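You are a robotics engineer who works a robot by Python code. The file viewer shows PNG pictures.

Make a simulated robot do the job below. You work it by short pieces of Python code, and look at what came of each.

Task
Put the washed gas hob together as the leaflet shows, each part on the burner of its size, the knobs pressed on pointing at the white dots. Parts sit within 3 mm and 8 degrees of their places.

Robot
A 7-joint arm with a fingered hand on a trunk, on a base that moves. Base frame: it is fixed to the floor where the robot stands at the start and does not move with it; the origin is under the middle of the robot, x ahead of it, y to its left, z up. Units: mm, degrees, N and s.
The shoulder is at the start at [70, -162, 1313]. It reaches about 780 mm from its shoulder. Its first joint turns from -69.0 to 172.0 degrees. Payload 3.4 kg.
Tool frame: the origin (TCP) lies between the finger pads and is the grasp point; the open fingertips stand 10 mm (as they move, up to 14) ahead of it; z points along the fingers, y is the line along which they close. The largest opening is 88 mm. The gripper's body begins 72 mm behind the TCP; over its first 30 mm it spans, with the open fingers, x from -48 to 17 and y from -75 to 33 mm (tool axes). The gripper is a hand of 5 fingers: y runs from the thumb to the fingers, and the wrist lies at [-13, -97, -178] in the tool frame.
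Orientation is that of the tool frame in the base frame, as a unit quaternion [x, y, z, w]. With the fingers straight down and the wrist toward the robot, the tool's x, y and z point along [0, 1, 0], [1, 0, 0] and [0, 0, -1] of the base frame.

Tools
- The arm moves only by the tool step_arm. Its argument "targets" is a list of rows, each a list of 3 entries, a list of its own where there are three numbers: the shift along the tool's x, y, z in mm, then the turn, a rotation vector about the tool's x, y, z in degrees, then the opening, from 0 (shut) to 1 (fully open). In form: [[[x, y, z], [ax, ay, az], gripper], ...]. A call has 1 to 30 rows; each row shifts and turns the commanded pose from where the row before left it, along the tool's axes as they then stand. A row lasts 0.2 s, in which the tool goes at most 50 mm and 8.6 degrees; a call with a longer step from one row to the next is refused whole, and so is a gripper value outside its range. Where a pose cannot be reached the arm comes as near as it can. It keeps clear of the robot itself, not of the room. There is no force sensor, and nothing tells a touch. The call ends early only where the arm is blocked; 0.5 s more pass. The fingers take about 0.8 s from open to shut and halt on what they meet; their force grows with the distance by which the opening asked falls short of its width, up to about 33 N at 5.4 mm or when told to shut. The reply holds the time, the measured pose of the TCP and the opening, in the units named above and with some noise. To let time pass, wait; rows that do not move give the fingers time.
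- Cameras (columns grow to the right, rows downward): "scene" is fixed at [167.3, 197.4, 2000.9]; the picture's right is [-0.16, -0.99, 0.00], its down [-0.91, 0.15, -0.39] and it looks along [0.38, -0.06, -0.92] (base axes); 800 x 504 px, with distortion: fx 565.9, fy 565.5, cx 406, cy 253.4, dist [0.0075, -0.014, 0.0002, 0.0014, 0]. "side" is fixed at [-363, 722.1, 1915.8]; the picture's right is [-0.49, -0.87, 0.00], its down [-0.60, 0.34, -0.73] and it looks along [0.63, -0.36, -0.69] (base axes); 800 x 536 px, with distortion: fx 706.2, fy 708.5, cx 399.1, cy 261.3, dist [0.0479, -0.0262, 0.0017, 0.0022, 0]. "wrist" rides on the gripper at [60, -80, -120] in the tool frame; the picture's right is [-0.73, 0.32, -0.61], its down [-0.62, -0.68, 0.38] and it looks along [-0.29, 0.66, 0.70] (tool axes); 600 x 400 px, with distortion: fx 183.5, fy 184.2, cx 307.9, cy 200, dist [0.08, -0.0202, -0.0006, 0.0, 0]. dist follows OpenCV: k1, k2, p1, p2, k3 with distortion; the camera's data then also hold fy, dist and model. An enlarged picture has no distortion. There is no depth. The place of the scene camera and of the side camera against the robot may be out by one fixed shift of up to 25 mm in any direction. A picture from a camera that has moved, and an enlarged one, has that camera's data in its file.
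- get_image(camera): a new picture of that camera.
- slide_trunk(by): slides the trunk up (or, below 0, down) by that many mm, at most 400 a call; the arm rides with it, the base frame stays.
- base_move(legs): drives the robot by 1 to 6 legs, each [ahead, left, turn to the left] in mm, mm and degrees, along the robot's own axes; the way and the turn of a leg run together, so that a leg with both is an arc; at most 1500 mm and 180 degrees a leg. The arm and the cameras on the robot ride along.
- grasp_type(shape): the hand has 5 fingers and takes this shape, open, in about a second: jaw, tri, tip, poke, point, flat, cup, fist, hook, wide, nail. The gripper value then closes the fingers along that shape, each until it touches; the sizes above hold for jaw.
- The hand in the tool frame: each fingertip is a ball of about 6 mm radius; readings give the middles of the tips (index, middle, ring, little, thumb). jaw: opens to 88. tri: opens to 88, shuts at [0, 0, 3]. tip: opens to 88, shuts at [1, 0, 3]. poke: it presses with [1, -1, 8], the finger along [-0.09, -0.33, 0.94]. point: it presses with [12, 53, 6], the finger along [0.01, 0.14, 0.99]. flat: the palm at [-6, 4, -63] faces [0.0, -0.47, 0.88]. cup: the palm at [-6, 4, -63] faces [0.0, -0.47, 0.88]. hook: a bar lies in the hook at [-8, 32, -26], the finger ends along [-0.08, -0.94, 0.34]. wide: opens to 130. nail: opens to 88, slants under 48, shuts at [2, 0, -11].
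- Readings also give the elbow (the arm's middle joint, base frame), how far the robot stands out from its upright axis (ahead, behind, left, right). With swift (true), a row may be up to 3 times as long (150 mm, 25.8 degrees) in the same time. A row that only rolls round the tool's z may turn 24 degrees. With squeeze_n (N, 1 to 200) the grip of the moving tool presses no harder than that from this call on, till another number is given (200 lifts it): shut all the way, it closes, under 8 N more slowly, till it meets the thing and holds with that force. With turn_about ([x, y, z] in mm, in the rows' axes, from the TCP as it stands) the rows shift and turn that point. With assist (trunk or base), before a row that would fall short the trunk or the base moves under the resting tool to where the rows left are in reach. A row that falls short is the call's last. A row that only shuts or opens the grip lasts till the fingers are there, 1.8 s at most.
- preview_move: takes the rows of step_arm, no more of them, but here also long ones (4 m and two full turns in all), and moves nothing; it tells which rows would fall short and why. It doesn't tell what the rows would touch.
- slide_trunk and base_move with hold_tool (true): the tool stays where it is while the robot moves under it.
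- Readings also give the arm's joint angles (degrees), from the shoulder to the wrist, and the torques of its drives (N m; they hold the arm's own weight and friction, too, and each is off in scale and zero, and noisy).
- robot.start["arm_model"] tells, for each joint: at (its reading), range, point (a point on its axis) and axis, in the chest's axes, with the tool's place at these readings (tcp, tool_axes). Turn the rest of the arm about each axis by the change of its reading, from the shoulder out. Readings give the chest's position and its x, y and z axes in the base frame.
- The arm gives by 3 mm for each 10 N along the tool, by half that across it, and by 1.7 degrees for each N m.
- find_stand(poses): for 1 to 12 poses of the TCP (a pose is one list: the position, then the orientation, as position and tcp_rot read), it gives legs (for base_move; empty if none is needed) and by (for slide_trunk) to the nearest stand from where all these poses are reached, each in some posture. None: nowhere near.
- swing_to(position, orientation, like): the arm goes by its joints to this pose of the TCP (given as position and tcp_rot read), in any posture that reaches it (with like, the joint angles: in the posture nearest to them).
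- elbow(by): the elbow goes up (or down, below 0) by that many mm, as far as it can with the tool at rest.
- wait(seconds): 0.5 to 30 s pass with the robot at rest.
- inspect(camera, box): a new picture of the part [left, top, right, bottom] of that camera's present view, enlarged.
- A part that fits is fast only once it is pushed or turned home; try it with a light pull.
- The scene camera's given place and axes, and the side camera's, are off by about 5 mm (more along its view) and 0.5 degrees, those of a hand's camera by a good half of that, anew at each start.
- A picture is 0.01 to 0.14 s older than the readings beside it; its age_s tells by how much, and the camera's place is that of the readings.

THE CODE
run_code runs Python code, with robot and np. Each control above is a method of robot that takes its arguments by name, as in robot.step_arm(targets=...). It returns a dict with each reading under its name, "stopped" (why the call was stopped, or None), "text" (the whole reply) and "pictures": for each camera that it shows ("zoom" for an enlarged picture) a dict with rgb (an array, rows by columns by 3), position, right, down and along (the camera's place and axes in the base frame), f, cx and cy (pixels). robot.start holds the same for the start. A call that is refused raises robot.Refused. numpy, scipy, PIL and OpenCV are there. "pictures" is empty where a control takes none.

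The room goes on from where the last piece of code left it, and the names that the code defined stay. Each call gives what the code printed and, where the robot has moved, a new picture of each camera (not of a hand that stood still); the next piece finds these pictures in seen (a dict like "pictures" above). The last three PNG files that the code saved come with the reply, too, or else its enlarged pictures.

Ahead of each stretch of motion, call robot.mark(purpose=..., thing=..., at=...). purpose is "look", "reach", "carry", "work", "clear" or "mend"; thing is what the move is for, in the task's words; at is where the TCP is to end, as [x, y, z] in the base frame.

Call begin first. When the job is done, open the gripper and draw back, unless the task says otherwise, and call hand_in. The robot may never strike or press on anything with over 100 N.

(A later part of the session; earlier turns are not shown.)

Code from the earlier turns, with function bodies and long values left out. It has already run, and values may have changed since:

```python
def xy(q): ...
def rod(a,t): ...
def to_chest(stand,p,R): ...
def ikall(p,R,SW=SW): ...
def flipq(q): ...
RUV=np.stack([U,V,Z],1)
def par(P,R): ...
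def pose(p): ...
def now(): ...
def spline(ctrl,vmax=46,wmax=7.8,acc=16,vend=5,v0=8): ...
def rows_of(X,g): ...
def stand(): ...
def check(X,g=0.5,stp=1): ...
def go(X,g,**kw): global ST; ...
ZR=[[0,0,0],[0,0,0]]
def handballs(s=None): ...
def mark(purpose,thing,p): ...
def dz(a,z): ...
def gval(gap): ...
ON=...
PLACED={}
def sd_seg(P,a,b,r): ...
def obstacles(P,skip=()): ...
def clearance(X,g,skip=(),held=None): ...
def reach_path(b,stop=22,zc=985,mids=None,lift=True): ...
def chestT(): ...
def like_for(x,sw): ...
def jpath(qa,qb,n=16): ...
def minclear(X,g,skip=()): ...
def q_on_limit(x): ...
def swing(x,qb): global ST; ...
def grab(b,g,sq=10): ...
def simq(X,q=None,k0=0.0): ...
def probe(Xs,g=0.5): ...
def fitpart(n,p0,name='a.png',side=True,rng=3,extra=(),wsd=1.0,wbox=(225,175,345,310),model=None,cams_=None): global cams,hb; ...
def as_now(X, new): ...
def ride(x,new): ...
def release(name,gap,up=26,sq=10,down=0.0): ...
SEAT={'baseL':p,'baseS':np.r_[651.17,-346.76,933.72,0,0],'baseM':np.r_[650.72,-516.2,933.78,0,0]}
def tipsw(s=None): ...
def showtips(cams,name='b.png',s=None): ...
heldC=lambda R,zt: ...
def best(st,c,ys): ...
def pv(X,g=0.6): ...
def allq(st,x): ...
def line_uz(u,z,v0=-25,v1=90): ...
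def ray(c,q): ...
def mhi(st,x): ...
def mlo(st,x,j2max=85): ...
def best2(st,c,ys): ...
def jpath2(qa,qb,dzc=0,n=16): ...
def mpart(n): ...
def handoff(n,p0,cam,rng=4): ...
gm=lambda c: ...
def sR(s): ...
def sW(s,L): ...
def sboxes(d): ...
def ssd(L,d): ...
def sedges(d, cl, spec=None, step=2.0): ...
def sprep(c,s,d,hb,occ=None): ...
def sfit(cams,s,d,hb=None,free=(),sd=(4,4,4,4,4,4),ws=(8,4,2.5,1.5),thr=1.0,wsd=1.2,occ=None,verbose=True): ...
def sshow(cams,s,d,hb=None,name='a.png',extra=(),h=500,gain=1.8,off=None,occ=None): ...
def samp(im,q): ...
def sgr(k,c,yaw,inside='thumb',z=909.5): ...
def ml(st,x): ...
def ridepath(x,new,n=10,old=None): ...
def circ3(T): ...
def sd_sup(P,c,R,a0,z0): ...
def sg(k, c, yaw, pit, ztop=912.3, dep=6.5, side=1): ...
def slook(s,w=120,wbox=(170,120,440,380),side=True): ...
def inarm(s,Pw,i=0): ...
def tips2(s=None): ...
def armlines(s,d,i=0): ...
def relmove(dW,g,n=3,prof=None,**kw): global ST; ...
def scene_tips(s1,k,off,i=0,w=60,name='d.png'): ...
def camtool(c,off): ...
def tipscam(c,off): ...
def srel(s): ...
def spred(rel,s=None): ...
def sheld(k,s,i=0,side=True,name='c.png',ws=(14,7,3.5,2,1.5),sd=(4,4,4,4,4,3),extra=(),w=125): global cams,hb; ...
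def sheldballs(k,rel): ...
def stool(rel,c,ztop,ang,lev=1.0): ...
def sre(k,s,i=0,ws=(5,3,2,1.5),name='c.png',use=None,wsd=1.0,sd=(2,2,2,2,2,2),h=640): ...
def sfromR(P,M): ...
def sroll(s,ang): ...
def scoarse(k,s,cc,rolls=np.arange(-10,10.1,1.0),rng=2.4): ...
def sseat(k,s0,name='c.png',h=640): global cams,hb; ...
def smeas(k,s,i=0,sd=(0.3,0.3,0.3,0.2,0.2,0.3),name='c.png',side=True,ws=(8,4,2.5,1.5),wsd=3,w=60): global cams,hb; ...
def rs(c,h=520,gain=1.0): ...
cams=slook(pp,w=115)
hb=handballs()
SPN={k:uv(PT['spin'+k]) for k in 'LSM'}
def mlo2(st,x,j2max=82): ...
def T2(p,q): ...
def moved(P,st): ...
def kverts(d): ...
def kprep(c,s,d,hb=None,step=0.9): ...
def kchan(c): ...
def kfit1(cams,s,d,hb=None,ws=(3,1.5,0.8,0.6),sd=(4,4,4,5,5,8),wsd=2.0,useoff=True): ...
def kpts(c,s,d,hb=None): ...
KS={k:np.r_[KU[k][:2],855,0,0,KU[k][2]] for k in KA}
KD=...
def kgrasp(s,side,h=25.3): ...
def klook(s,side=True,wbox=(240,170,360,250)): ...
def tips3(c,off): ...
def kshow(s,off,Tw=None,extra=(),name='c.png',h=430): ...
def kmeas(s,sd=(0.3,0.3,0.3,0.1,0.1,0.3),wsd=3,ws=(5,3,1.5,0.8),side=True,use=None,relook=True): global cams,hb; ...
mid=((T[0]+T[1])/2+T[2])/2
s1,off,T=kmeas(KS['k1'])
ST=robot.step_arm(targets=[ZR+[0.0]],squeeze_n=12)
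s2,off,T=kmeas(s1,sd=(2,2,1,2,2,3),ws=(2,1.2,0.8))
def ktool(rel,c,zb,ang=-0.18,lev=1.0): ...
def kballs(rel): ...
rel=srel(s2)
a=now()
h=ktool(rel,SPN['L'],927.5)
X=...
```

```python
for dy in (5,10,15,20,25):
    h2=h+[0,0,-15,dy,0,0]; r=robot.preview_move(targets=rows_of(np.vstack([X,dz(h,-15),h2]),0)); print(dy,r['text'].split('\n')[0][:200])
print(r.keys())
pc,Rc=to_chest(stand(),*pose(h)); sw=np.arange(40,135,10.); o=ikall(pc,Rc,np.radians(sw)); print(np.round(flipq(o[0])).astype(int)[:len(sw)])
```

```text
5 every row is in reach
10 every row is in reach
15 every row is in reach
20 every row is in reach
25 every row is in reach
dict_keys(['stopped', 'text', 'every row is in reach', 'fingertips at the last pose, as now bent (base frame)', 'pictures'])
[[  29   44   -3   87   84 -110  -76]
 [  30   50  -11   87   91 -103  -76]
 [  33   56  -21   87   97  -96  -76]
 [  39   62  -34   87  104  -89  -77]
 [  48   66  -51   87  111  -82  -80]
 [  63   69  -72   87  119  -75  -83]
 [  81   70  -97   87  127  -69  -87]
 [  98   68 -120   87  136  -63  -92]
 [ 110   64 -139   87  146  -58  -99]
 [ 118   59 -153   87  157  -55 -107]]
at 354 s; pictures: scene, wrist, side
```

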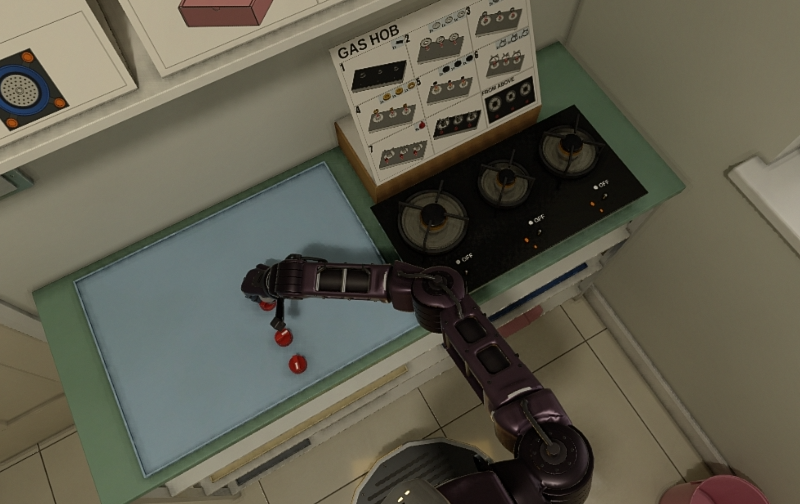

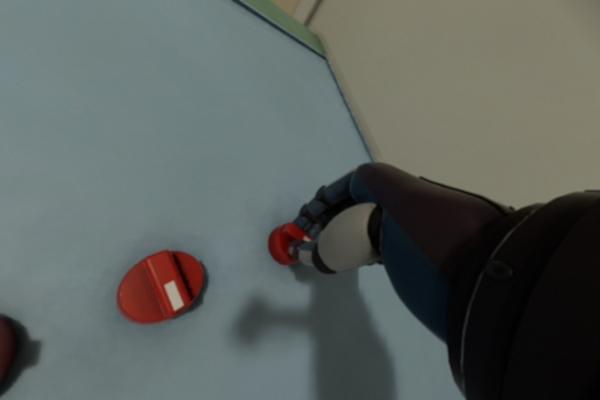

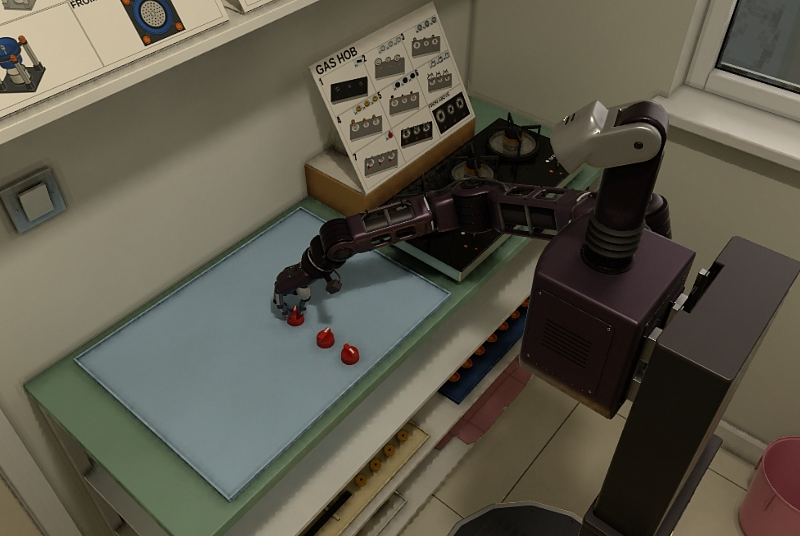

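```python
mark('carry','knob for the large burner',dz(h,-18))
go(X,0,squeeze_n=12); print(ST['joint torques'],stand())
s3,off,T=kmeas(spred(rel),sd=(4,4,4,3,3,4),wsd=2,ws=(5,3,1.5,0.8)); print('off spindle',s3[:2]-SPN['L'][:2])
```

```text
t 358.0 at [ 520.06 -165.74  953.8    91.62    0.25   -0.07] err [-0.18  1.11 -0.05 -0.19  0.33 -0.05] w 6.9 q [64.4, 69.6, -73.4, 88.0, 118.0, -73.9, -81.4]
tips [[6.9, 10.8, 3.0], [-7.6, 9.2, 3.7], [0.3, -8.1, 2.5]]
[8.96, 3.73, 5.2, 0.09, 0.39, 0.01, 0.06] (np.float64(85.44531466281597), np.float64(125.86051089270363), np.float64(0.3703861723772164), np.float64(1225.0))
knob [ 519.72 -166.82  928.49   -1.04   -0.92   -0.87] off [ 1.58 -0.1   1.18] [(73, 73, 0.16), (97, 97, 0.07), (77, 77, 0.03)]
tips in knob frame [[-6.9, 11.4, 21.6], [7.7, 10.4, 20.6], [0.5, -7.2, 21.7]] mid [ 0.47  1.86 21.38]
off spindle [-0.49 -0.69]
at 358 s; pictures: scene, wrist, side, c.png
```

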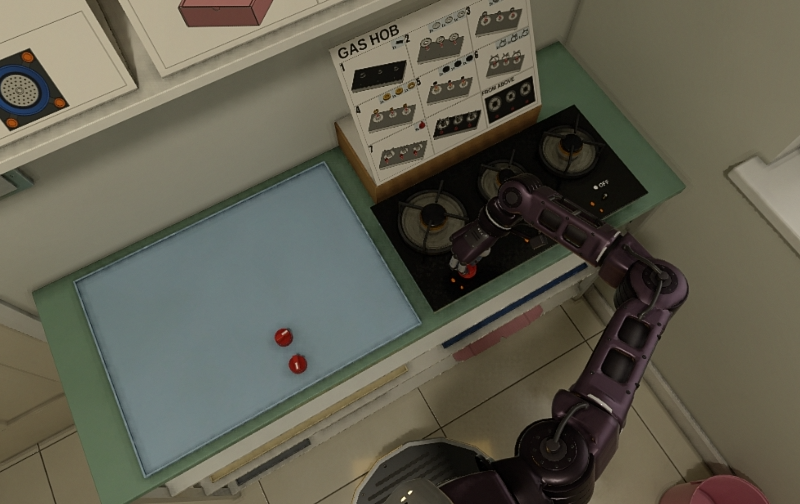

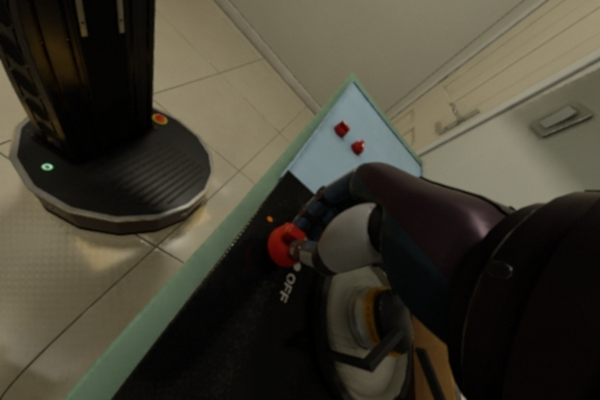

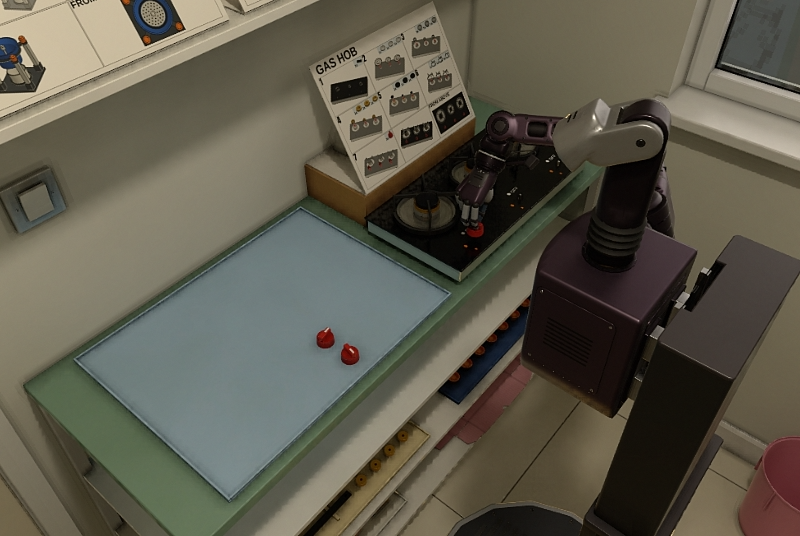

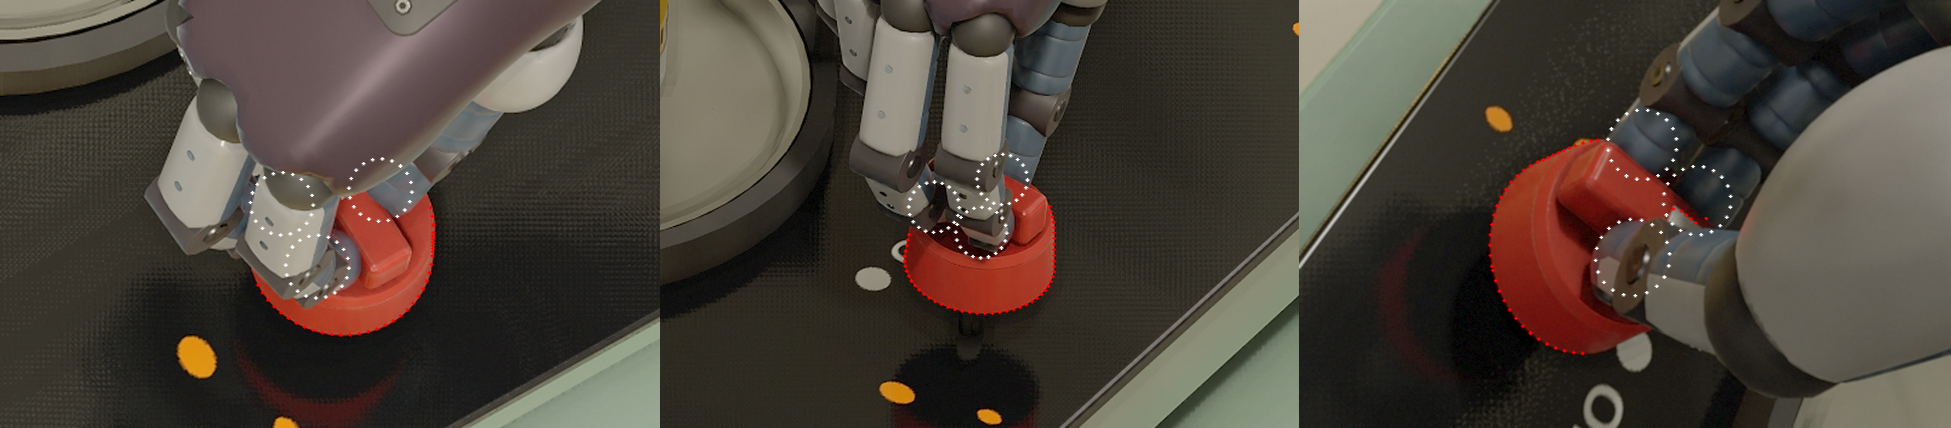

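```python
sa=kfit1(cams[:2],s3,KD,hb,ws=(1.2,0.7),sd=(4,4,4,3,3,4)); print('fixed only',sa,kfit1.info)
rel=srel(s3); tgt=SPN['L'][:2]-(s3[:2]+sa[:2])/2
d=xy(np.r_[tgt,0]); d[2]=-11.0; print(d)
relmove(d,0,prof=[(0.9,0.25),(1,0.55),(1,0.8),(1,1)],squeeze_n=12); print(ST['joint torques'])
s4,off,T=kmeas(spred(rel),sd=(4,4,4,3,3,4),wsd=2,ws=(4,2.5,1.5,0.8)); print('off spindle',s4[:2]-SPN['L'][:2])
```

```text
fixed only [ 519.64 -166.85  928.2    -0.26    0.07   -1.03] [(74, 74, 0.09), (97, 97, 0.07)]
[  0.25   0.85 -11.  ]
t 359.1 [ 518.28 -164.22  941.9    91.62    0.34    0.07] w 6.9 None [[6.9, 10.8, 3.0], [0.3, -8.1, 2.5]]
[8.15, 4.02, 5.03, 0.22, 0.41, 0.08, 0.02]
knob [ 519.31 -165.88  916.98   -1.22   -0.99   -1.05] off [ 0.71 -1.31  2.88] [(69, 69, 0.05), (95, 95, 0.04), (68, 68, 0.03)]
tips in knob frame [[-6.8, 11.5, 21.4], [7.7, 10.5, 20.3], [0.6, -7.1, 21.3]] mid [ 0.54  1.94 21.09]
off spindle [-0.91  0.24]
at 359 s; pictures: scene, wrist, side, c.png
```

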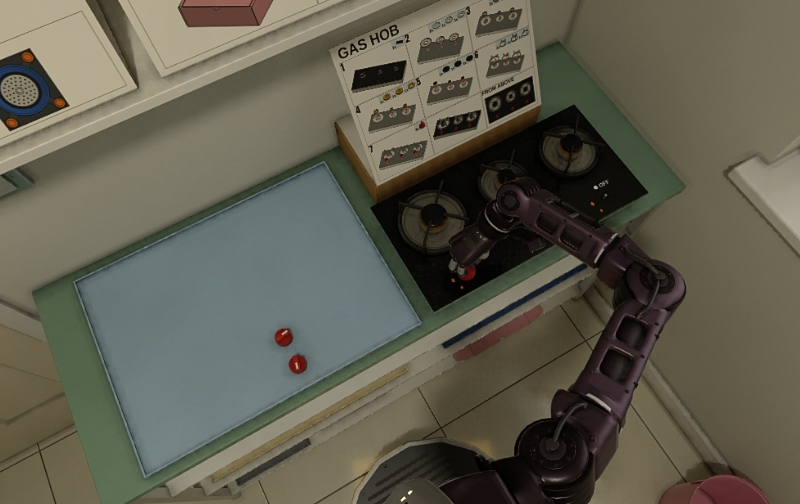

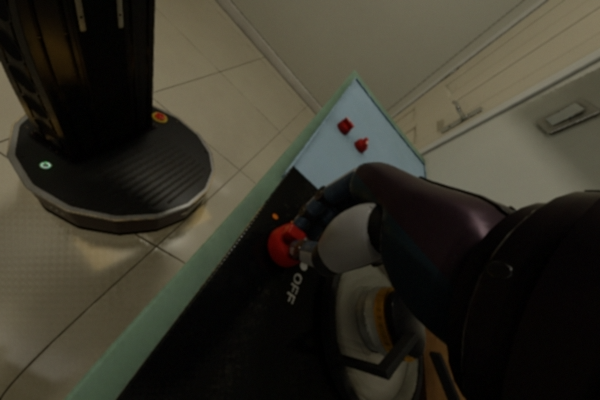

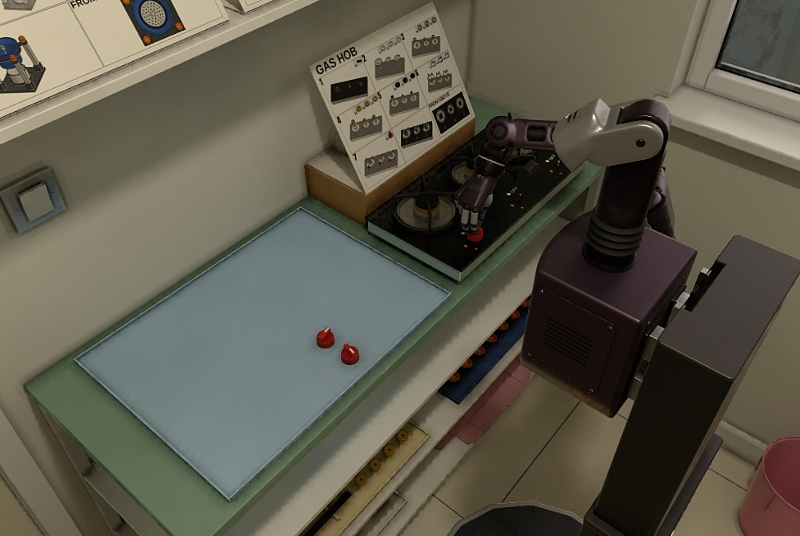

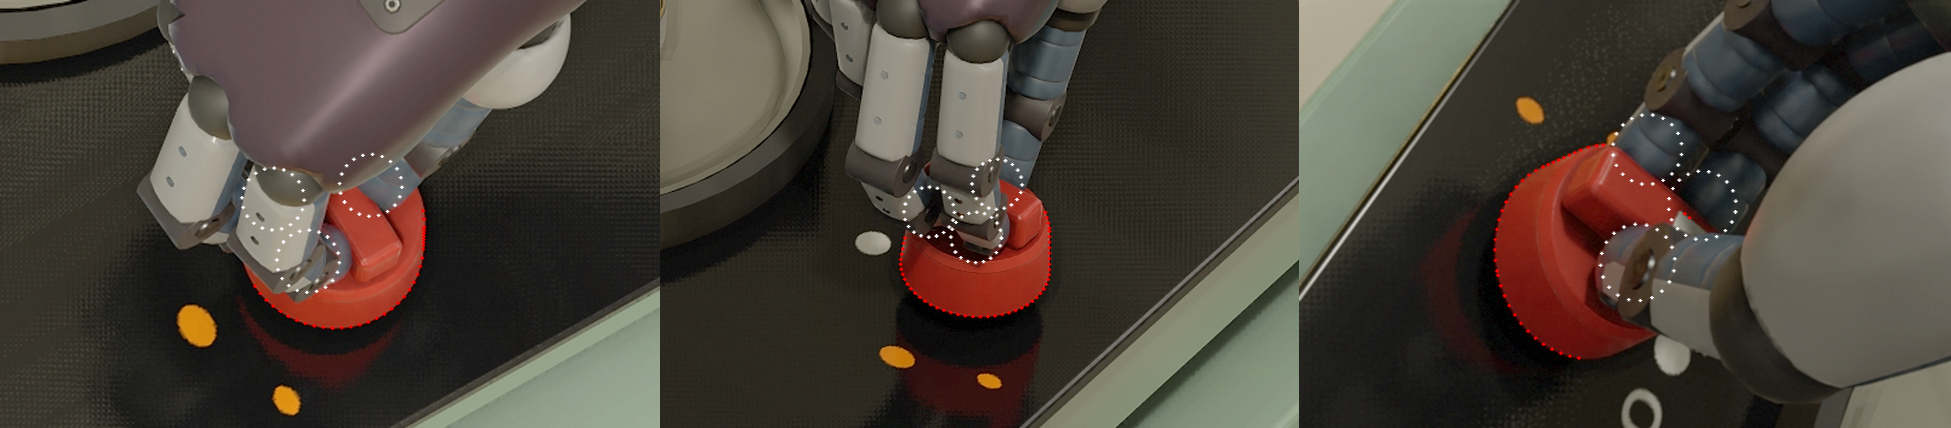

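```python
rel=srel(s4); mark('work','knob for the large burner',dz(now(),-11))
d=xy(np.r_[0.8,-0.2,0]); d[2]=-13.0; z0=now()[2]; tq0=np.array(ST['joint torques'])
relmove(d,0,prof=[(0.8,0.25),(1,0.5),(1,0.72),(1,0.88),(1,1)],squeeze_n=12); print(ST['joint torques'],np.array(ST['joint torques'])-tq0,ST['fingertips'])
s5,off,T=kmeas(np.r_[SPN['L'][:2],910,0,0,s4[5]],sd=(4,4,4,3,3,4),wsd=2,ws=(4,2.5,1.5,0.8)); print('off spindle',s5[:2]-SPN['L'][:2])
```

```text
t 360.1 [ 520.01 -165.3   936.     91.51    0.4    -0.27] w 7.6 None [[7.0, 8.5, 3.0], [0.0, -8.3, 2.1]]
[4.72, 2.11, 2.53, 0.58, 0.12, 0.03, -0.01] [-3.43 -1.91 -2.5   0.36 -0.29 -0.05 -0.03] [[7.0, 8.5, 3.0], [-7.6, 9.2, 3.7], [-21.3, -4.7, -55.0], [-31.7, -4.6, -59.4], [0.0, -8.3, 2.1]]
knob [ 519.94 -166.12  909.07   -0.03   -0.32   -1.63] off [1.21 0.51 1.99] [(75, 75, 0.04), (98, 98, 0.03), (77, 77, 0.03)]
tips in knob frame [[-7.2, 9.4, 21.1], [7.3, 10.8, 20.3], [0.7, -7.0, 22.0]] mid [ 0.34  1.52 21.33]
off spindle [-0.28  0.01]
at 360 s; pictures: scene, wrist, side, c.png
```

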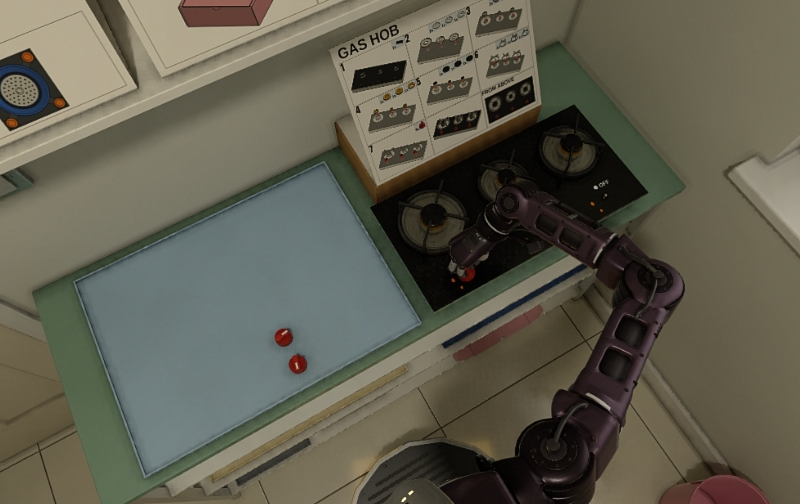

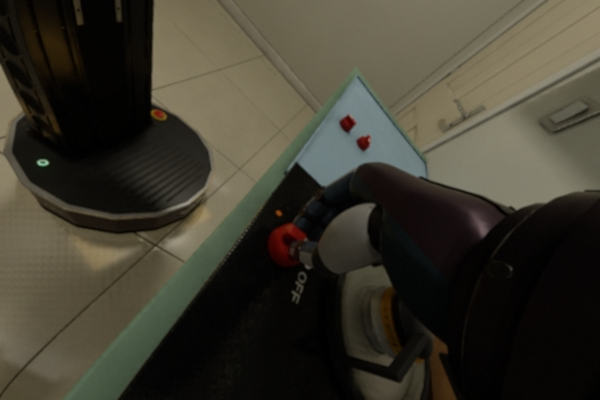

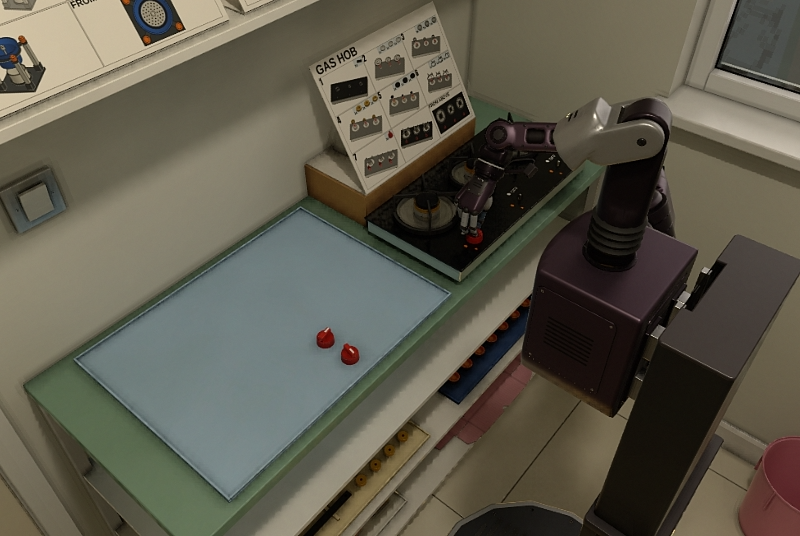

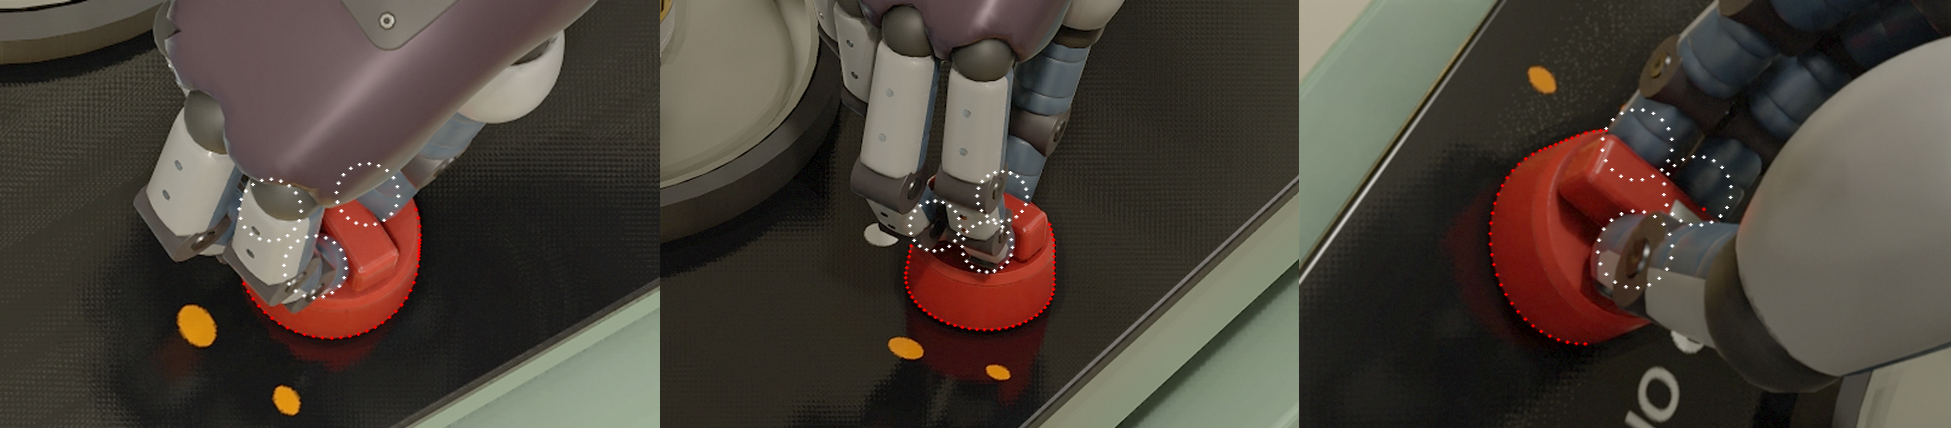

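```python
AM=robot.start['arm_model']; print(AM if len(str(AM))<1500 else list(AM))
def jac(s):
    q=np.array(s['joint angles']); J=AM['joints'] if 'joints' in AM else None
    Rm=np.eye(3); t=np.zeros(3); ax=[]; pt=[]
    for j,qq in zip(J,q):
        a_=Rm@np.array(j['axis'],float); p_=Rm@np.array(j['point'],float)+t; ax.append(a_); pt.append(p_)
        M=rod(a_/np.linalg.norm(a_),np.radians(qq-j['at'])); Rm=M@Rm; t=M@(t-p_)+p_
    tcp=Rm@np.array(AM['tcp'],float)+t; Cx=np.array(s['chest axes']).T
    return np.array([Cx@np.cross(a_,tcp-p_)/1000 for a_,p_ in zip(ax,pt)])
def force(s,tq0):
    Jm=jac(s); dt=np.array(s['joint torques'])-tq0; w=np.array([1,1,1,1,3,3,3.]); F=np.linalg.lstsq(Jm*w[:,None],dt*w,rcond=None)[0]; return np.round(F@RUV,1),round(float((Jm[:,2]*w)@(dt*w)/((Jm[:,2]*w)@(Jm[:,2]*w))),1)
try: print(force(ST,tq0),jac(ST)[:,2])
except Exception as e: print(e)
```

```text
{'at': [90.37, 90.23, -92.93, 111.91, -107.02, 53.74, -152.75], 'range': [[-66.0, 170.0], [-23.0, 147.0], [-147.0, 147.0], [2.0, 144.0], [-164.0, 164.0], [-81.0, 81.0], [-172.0, 172.0]], 'point': [[69.8, -91.9, 0.2], [69.8, -158.5, 0.4], [69.4, -251.1, 0.6], [97.1, -467.5, -0.1], [185.1, -463.2, -4.1], [349.9, -397.6, -11.5], [383.1, -397.8, -55.5]], 'axis': [[0.0, -1.0, 0.0024], [0.0065, -0.0024, -1.0], [-0.0041, -1.0, 0.0024], [0.0445, 0.0022, 0.999], [0.9284, 0.3692, -0.0422], [-0.3658, 0.888, -0.2787], [0.6019, -0.0026, -0.7986]], 'slides': [False, False, False, False, False, False, False], 'tcp': [446.8, -385.6, -189.4], 'tool_axes': [[-0.0002, 1.0, -0.0034], [1.0, 0.0002, 0.0001], [0.0001, -0.0034, -1.0]]}
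'NoneType' object is not iterable
at 360 s; pictures: none, as the robot has not moved
```

```python
def jac(s):
    q=np.array(s['joint angles']); Rm=np.eye(3); t=np.zeros(3); ax=[]; pt=[]
    for i,qq in enumerate(q):
        a_=Rm@np.array(AM['axis'][i],float); p_=Rm@np.array(AM['point'][i],float)+t; ax.append(a_); pt.append(p_)
        M=rod(a_/np.linalg.norm(a_),np.radians(qq-AM['at'][i])); Rm=M@Rm; t=M@(t-p_)+p_
    tcp=Rm@np.array(AM['tcp'],float)+t; Cx=np.array(s['chest axes']).T
    return np.array([Cx@np.cross(a_,tcp-p_)/1000 for a_,p_ in zip(ax,pt)])
print(force(ST,tq0),np.round(jac(ST)[:,2],3))
```

```text
(array([-0.6,  3. , -8.8]), -7.6) [0.36 0.06 0.3  0.06 0.09 0.   0.01]
at 360 s; pictures: none, as the robot has not moved
```

```python
relmove(np.array([0,0,-6.0]),0,prof=[(0,0.45),(0,0.8),(0,1)],squeeze_n=12); print(force(ST,tq0),ST['fingertips'])
s6,off,T=kmeas(s5,sd=(4,4,4,3,3,4),wsd=2,ws=(3,1.5,0.8)); print('off spindle',s6[:2]-SPN['L'][:2])
```

```text
t 360.9 [ 520.1  -165.33  935.9    91.37    0.09   -0.45] w 8.1 None [[7.0, 8.5, 3.0], [-0.9, -9.2, 2.2]]
(array([ -0.2,   3.5, -19. ]), -17.4) [[7.0, 8.5, 3.0], [-7.6, 9.2, 3.7], [-21.3, -4.7, -55.0], [-31.7, -4.6, -59.4], [-0.9, -9.2, 2.2]]
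knob [ 519.93 -166.12  909.13   -0.03   -0.32   -1.55] off [1.03 1.2  1.41] [(75, 75, 0.05), (99, 99, 0.07), (85, 85, 0.03)]
tips in knob frame [[-7.3, 9.3, 21.1], [7.3, 10.7, 20.4], [1.5, -8.0, 21.8]] mid [ 0.74  0.97 21.3 ]
off spindle [-0.29  0.01]
at 361 s; pictures: scene, wrist, side, c.png
```

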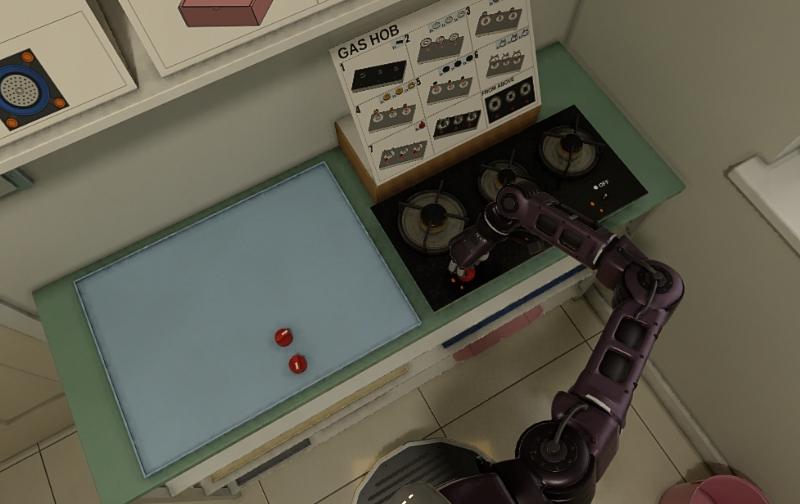

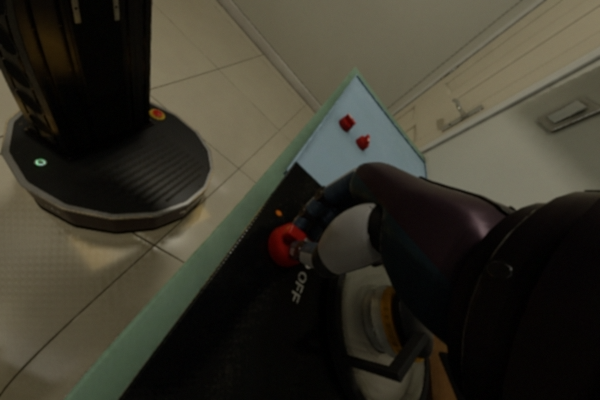

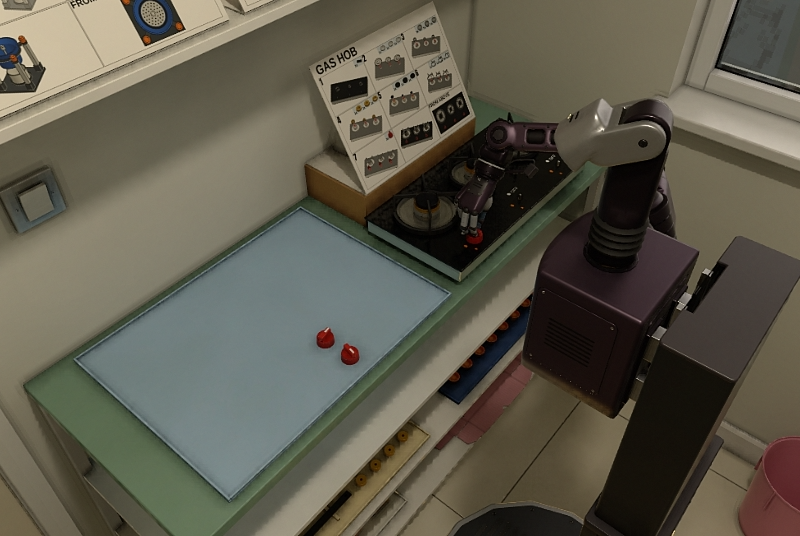

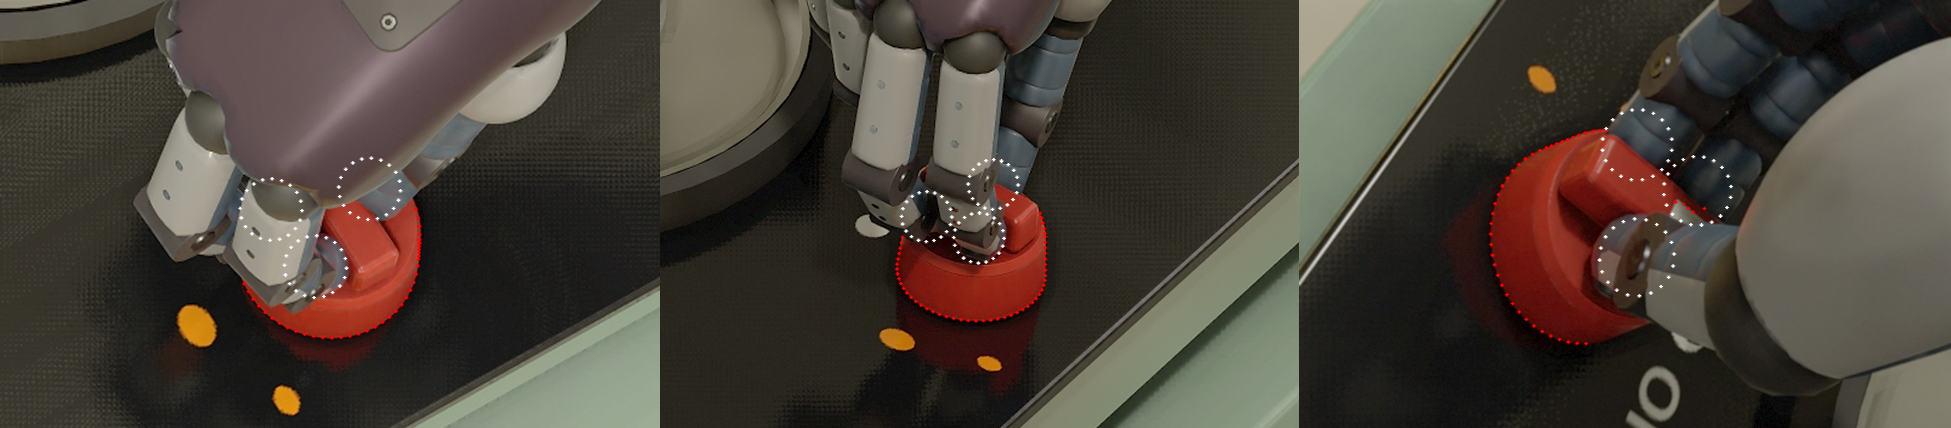

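```python
relmove(np.array([0,0,14.3]),0,prof=[(0,0.35),(0,0.68),(0,0.88),(0,1)],squeeze_n=12); print(force(ST,tq0),ST['fingertips'])
s7,off,T=kmeas(s6,sd=(4,4,4,3,3,4),wsd=2,ws=(4,2.5,1.5,0.8)); print('off spindle',s7[:2]-SPN['L'][:2])
```

```text
t 362.0 [ 519.12 -164.53  936.3    91.38    0.07    0.25] w 5.4 None [[7.0, 8.5, 3.0], [-0.3, -9.2, 2.3]]
(array([-1.4,  1.3,  7.2]), 7.2) [[7.0, 8.5, 3.0], [-7.6, 9.2, 3.7], [-21.3, -4.7, -55.0], [-31.7, -4.6, -59.4], [-0.3, -9.2, 2.3]]
knob [ 519.9  -166.1   909.18   -0.24   -0.17   -1.33] off [ 2.17 -0.06  1.87] [(73, 73, 0.04), (98, 98, 0.06), (66, 66, 0.03)]
tips in knob frame [[-7.1, 9.3, 22.4], [7.4, 10.7, 21.5], [1.0, -8.1, 22.9]] mid [ 0.58  0.95 22.45]
off spindle [-0.31  0.03]
at 362 s; pictures: scene, wrist, side, c.png
```

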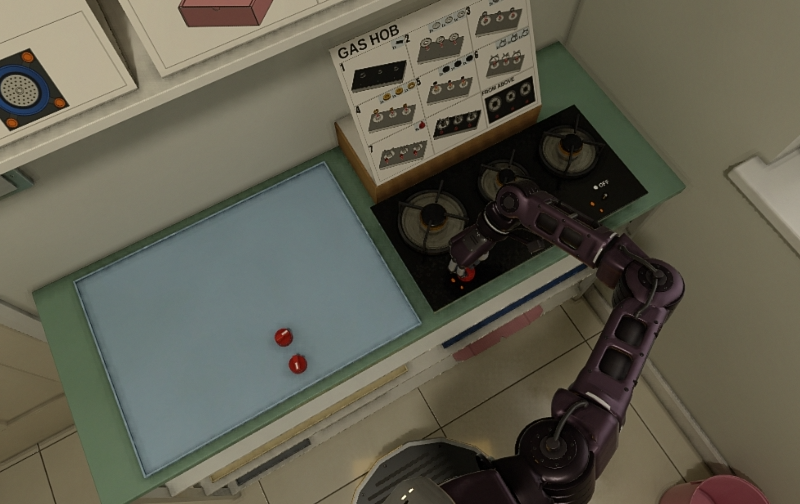

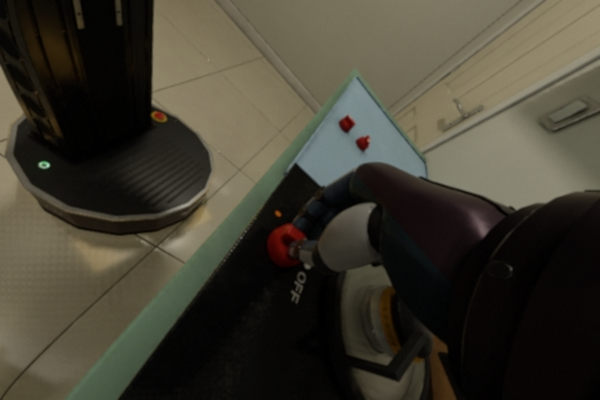

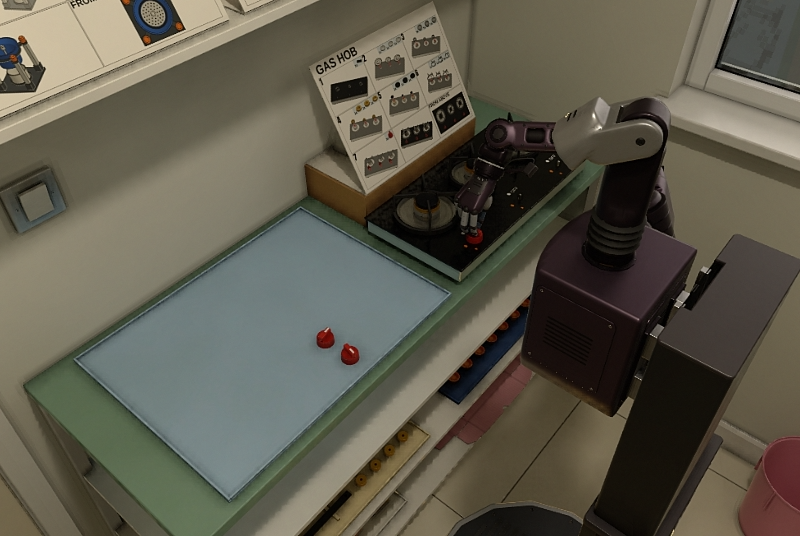

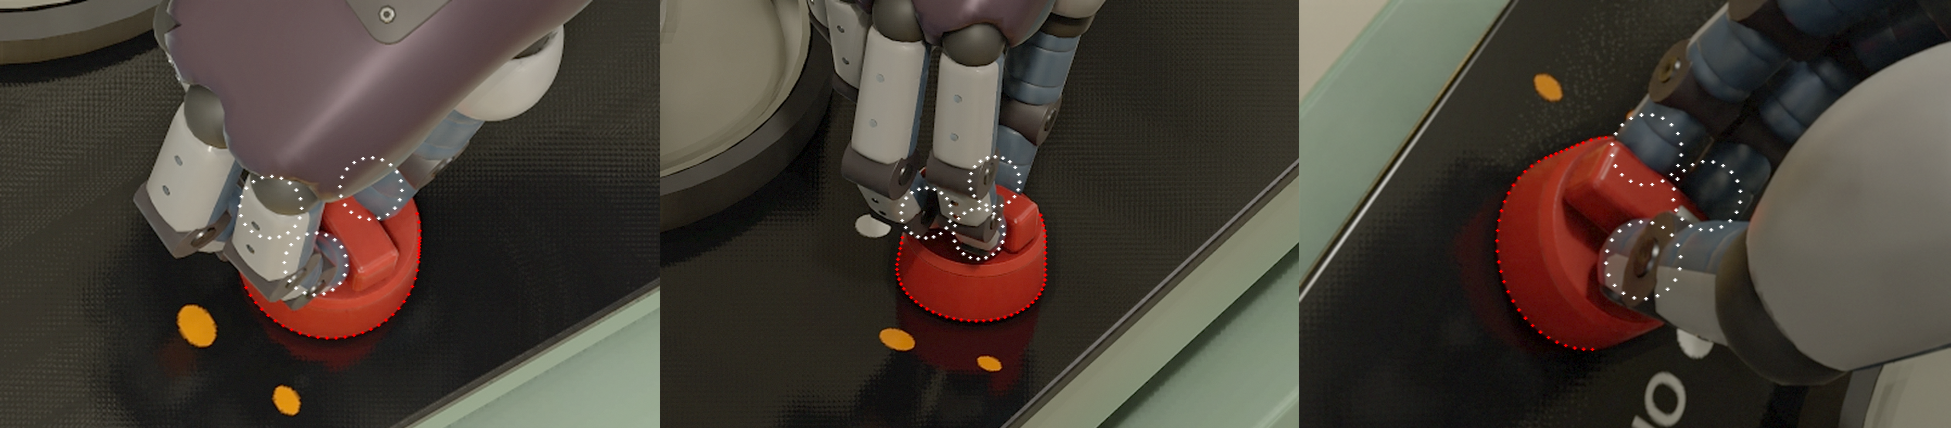

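```python
SEAT['knobL']=s7; PLACED['knobL']=1; ON['k1']=False
KS['k3'][5]=(KS['k3'][5]+180)%360-180
a=now(); mark('clear','knob for the large burner',dz(a,30)); g=gval(19)
rw=[[[0,0,2.0],[0,0,0],g],ZR+[g],[[0,0,-4.0],[0,0,0],g],[[0,0,-12.0],[0,0,0],g],[[0,0,-14.0],[0,0,0],g]]
go(rw,None,squeeze_n=12)
cams=klook(s7); hb=handballs(); sL=kfit1(cams[:2],s7,KD,hb,ws=(1.5,0.8),sd=(2,2,2,2,2,4)); print('knob L',sL,kfit1.info); SEAT['knobL']=sL; kshow(sL,np.array([2,0,2.]))
G3=kgrasp(KS['k3'],-1); a=now(); h=dz(G3,20)+[0,0,1,0,0,0]; print(G3)
X=spline([a,np.r_[a[0],a[1]+50,a[2]+14,a[3:]],np.r_[h[0]-3,h[1]-120,968,h[3]+3,h[4:]],np.r_[h[0],h[1]-4,h[2]+30,h[3:]],h],vmax=46,acc=12,vend=4,v0=8)
check(X,g); clearance(X,g,skip=('k3',)); print(np.round(X))
```

```text
t 363.5 at [ 519.31 -163.75  967.3    91.37   -0.02    0.11] err  w 18.9 q [66.0, 70.1, -73.6, 89.0, 118.5, -74.7, -80.0]
tips [[6.5, 14.5, 3.0], [-7.1, 15.1, 2.7], [0.7, -17.7, 2.6]]
knob L [ 519.92 -166.13  909.07    0.05    0.24   -0.61] [(118, 118, 0.05), (165, 165, 0.04)]
[535.84 216.14 879.96  78.09   0.     0.  ]
rows 13 margins [6, 7, 10, 14, 19, 24, 28, 31, 34, 35, 37, 38, 39, 40]
every row is in reach
clear [((19, 0.0), 'spinL')]
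[[ 519. -164.  967.   91.   -0.    0.]
 [ 519. -151.  970.   91.   -0.    0.]
 [ 520. -128.  973.   91.   -0.    0.]
 [ 521.  -93.  975.   90.   -0.    0.]
 [ 524.  -50.  974.   88.   -0.    0.]
 [ 526.   -7.  972.   86.   -0.    0.]
 [ 528.   36.  967.   84.   -0.    0.]
 [ 531.   79.  961.   83.   -0.    0.]
 [ 533.  122.  953.   81.   -0.    0.]
 [ 534.  158.  943.   80.   -0.    0.]
 [ 535.  186.  932.   79.   -0.    0.]
 [ 536.  205.  920.   78.   -0.    0.]
 [ 536.  214.  908.   78.   -0.    0.]
 [ 536.  216.  901.   78.    0.    0.]]
at 364 s; pictures: scene, wrist, side, c.png
```

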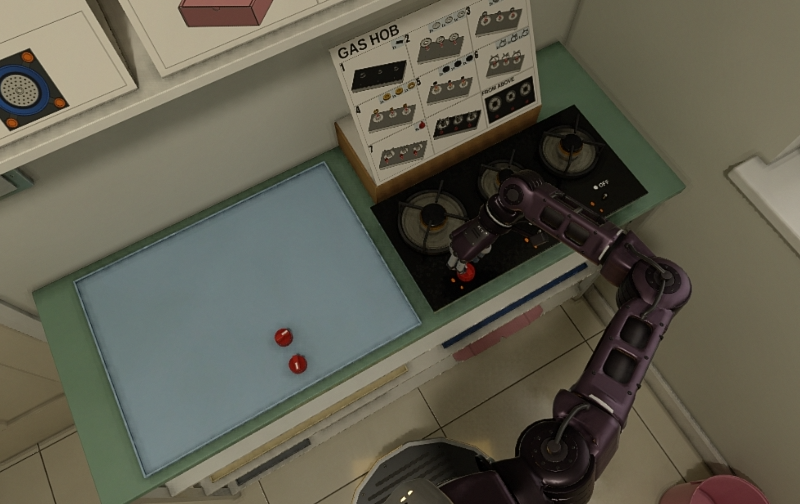

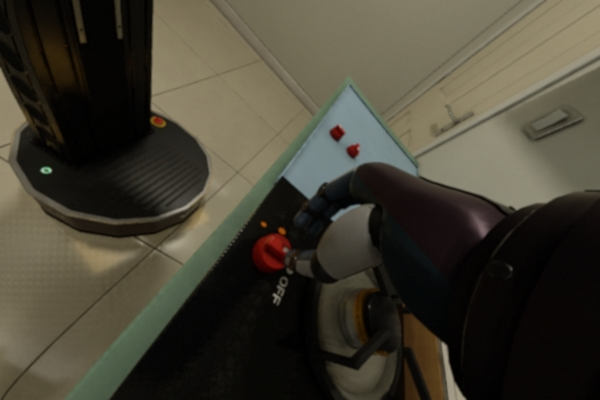

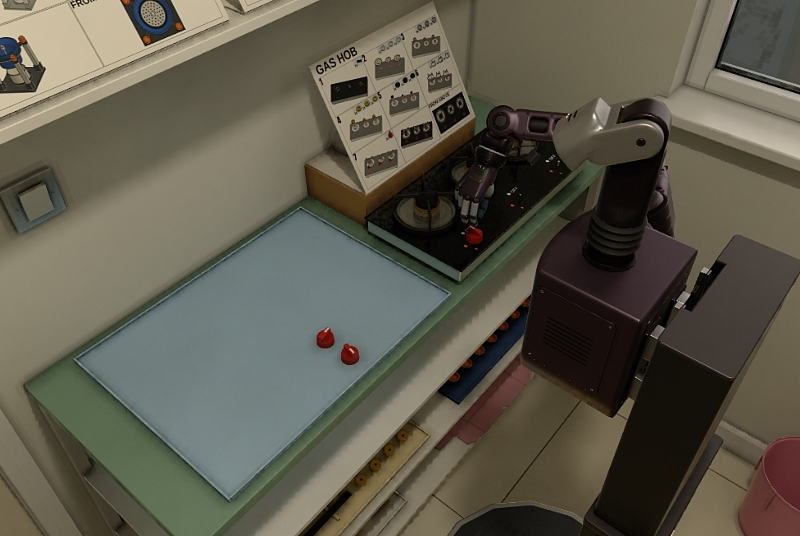

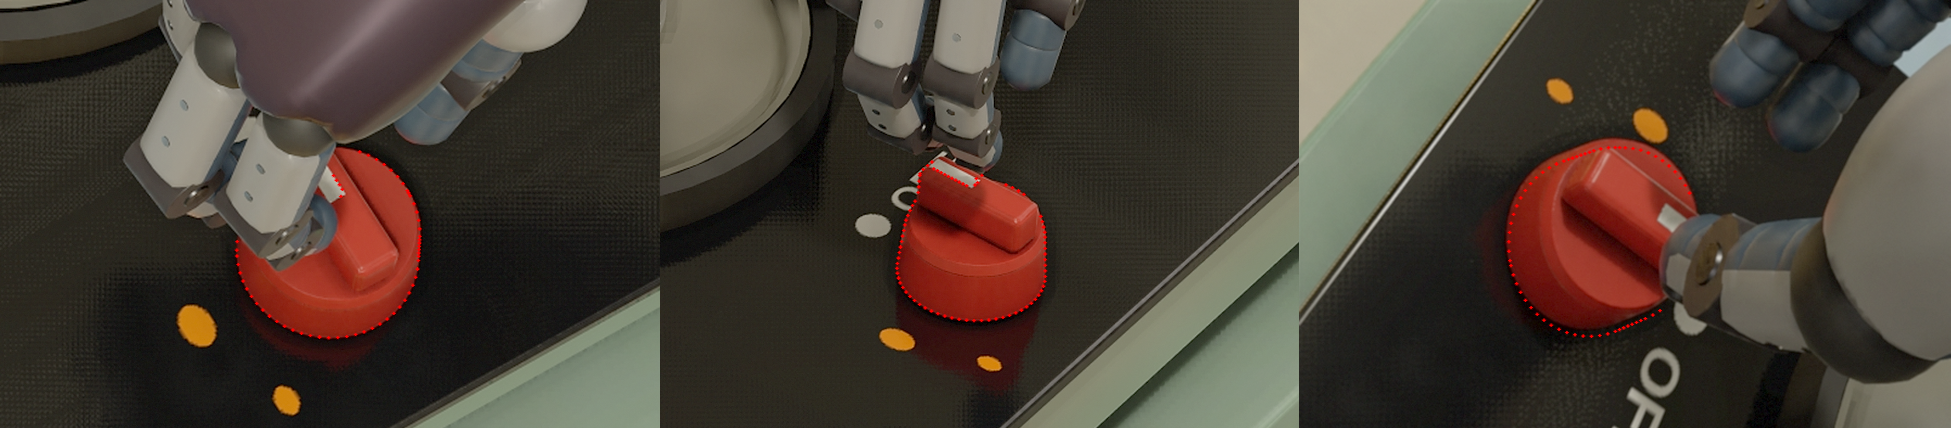

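```python
mark('reach','knob for the medium burner',G3)
go(X,g)
s1,off,T=kmeas(KS['k3'])
```

```text
t 366.6 at [533.67 216.81 900.    78.54  -0.24   0.1 ] err [-2.18  0.67 -0.96  0.45 -0.24  0.1 ] w 18.9 q [67.4, 22.2, -88.3, 95.3, 71.9, -48.3, -5.9]
tips [[6.5, 14.5, 3.0], [-7.1, 15.1, 2.7], [0.7, -17.7, 2.6]]
knob [535.84 216.23 854.73   0.02   0.02 168.13] off [1.07 1.06 1.35] [(103, 103, 0.06), (183, 183, 0.03), (155, 155, 0.05)]
tips in knob frame [[6.9, -14.8, 41.5], [-6.7, -15.5, 41.8], [0.9, 17.4, 41.7]] mid [ 0.54  1.14 41.69]
at 367 s; pictures: scene, wrist, side, c.png
```

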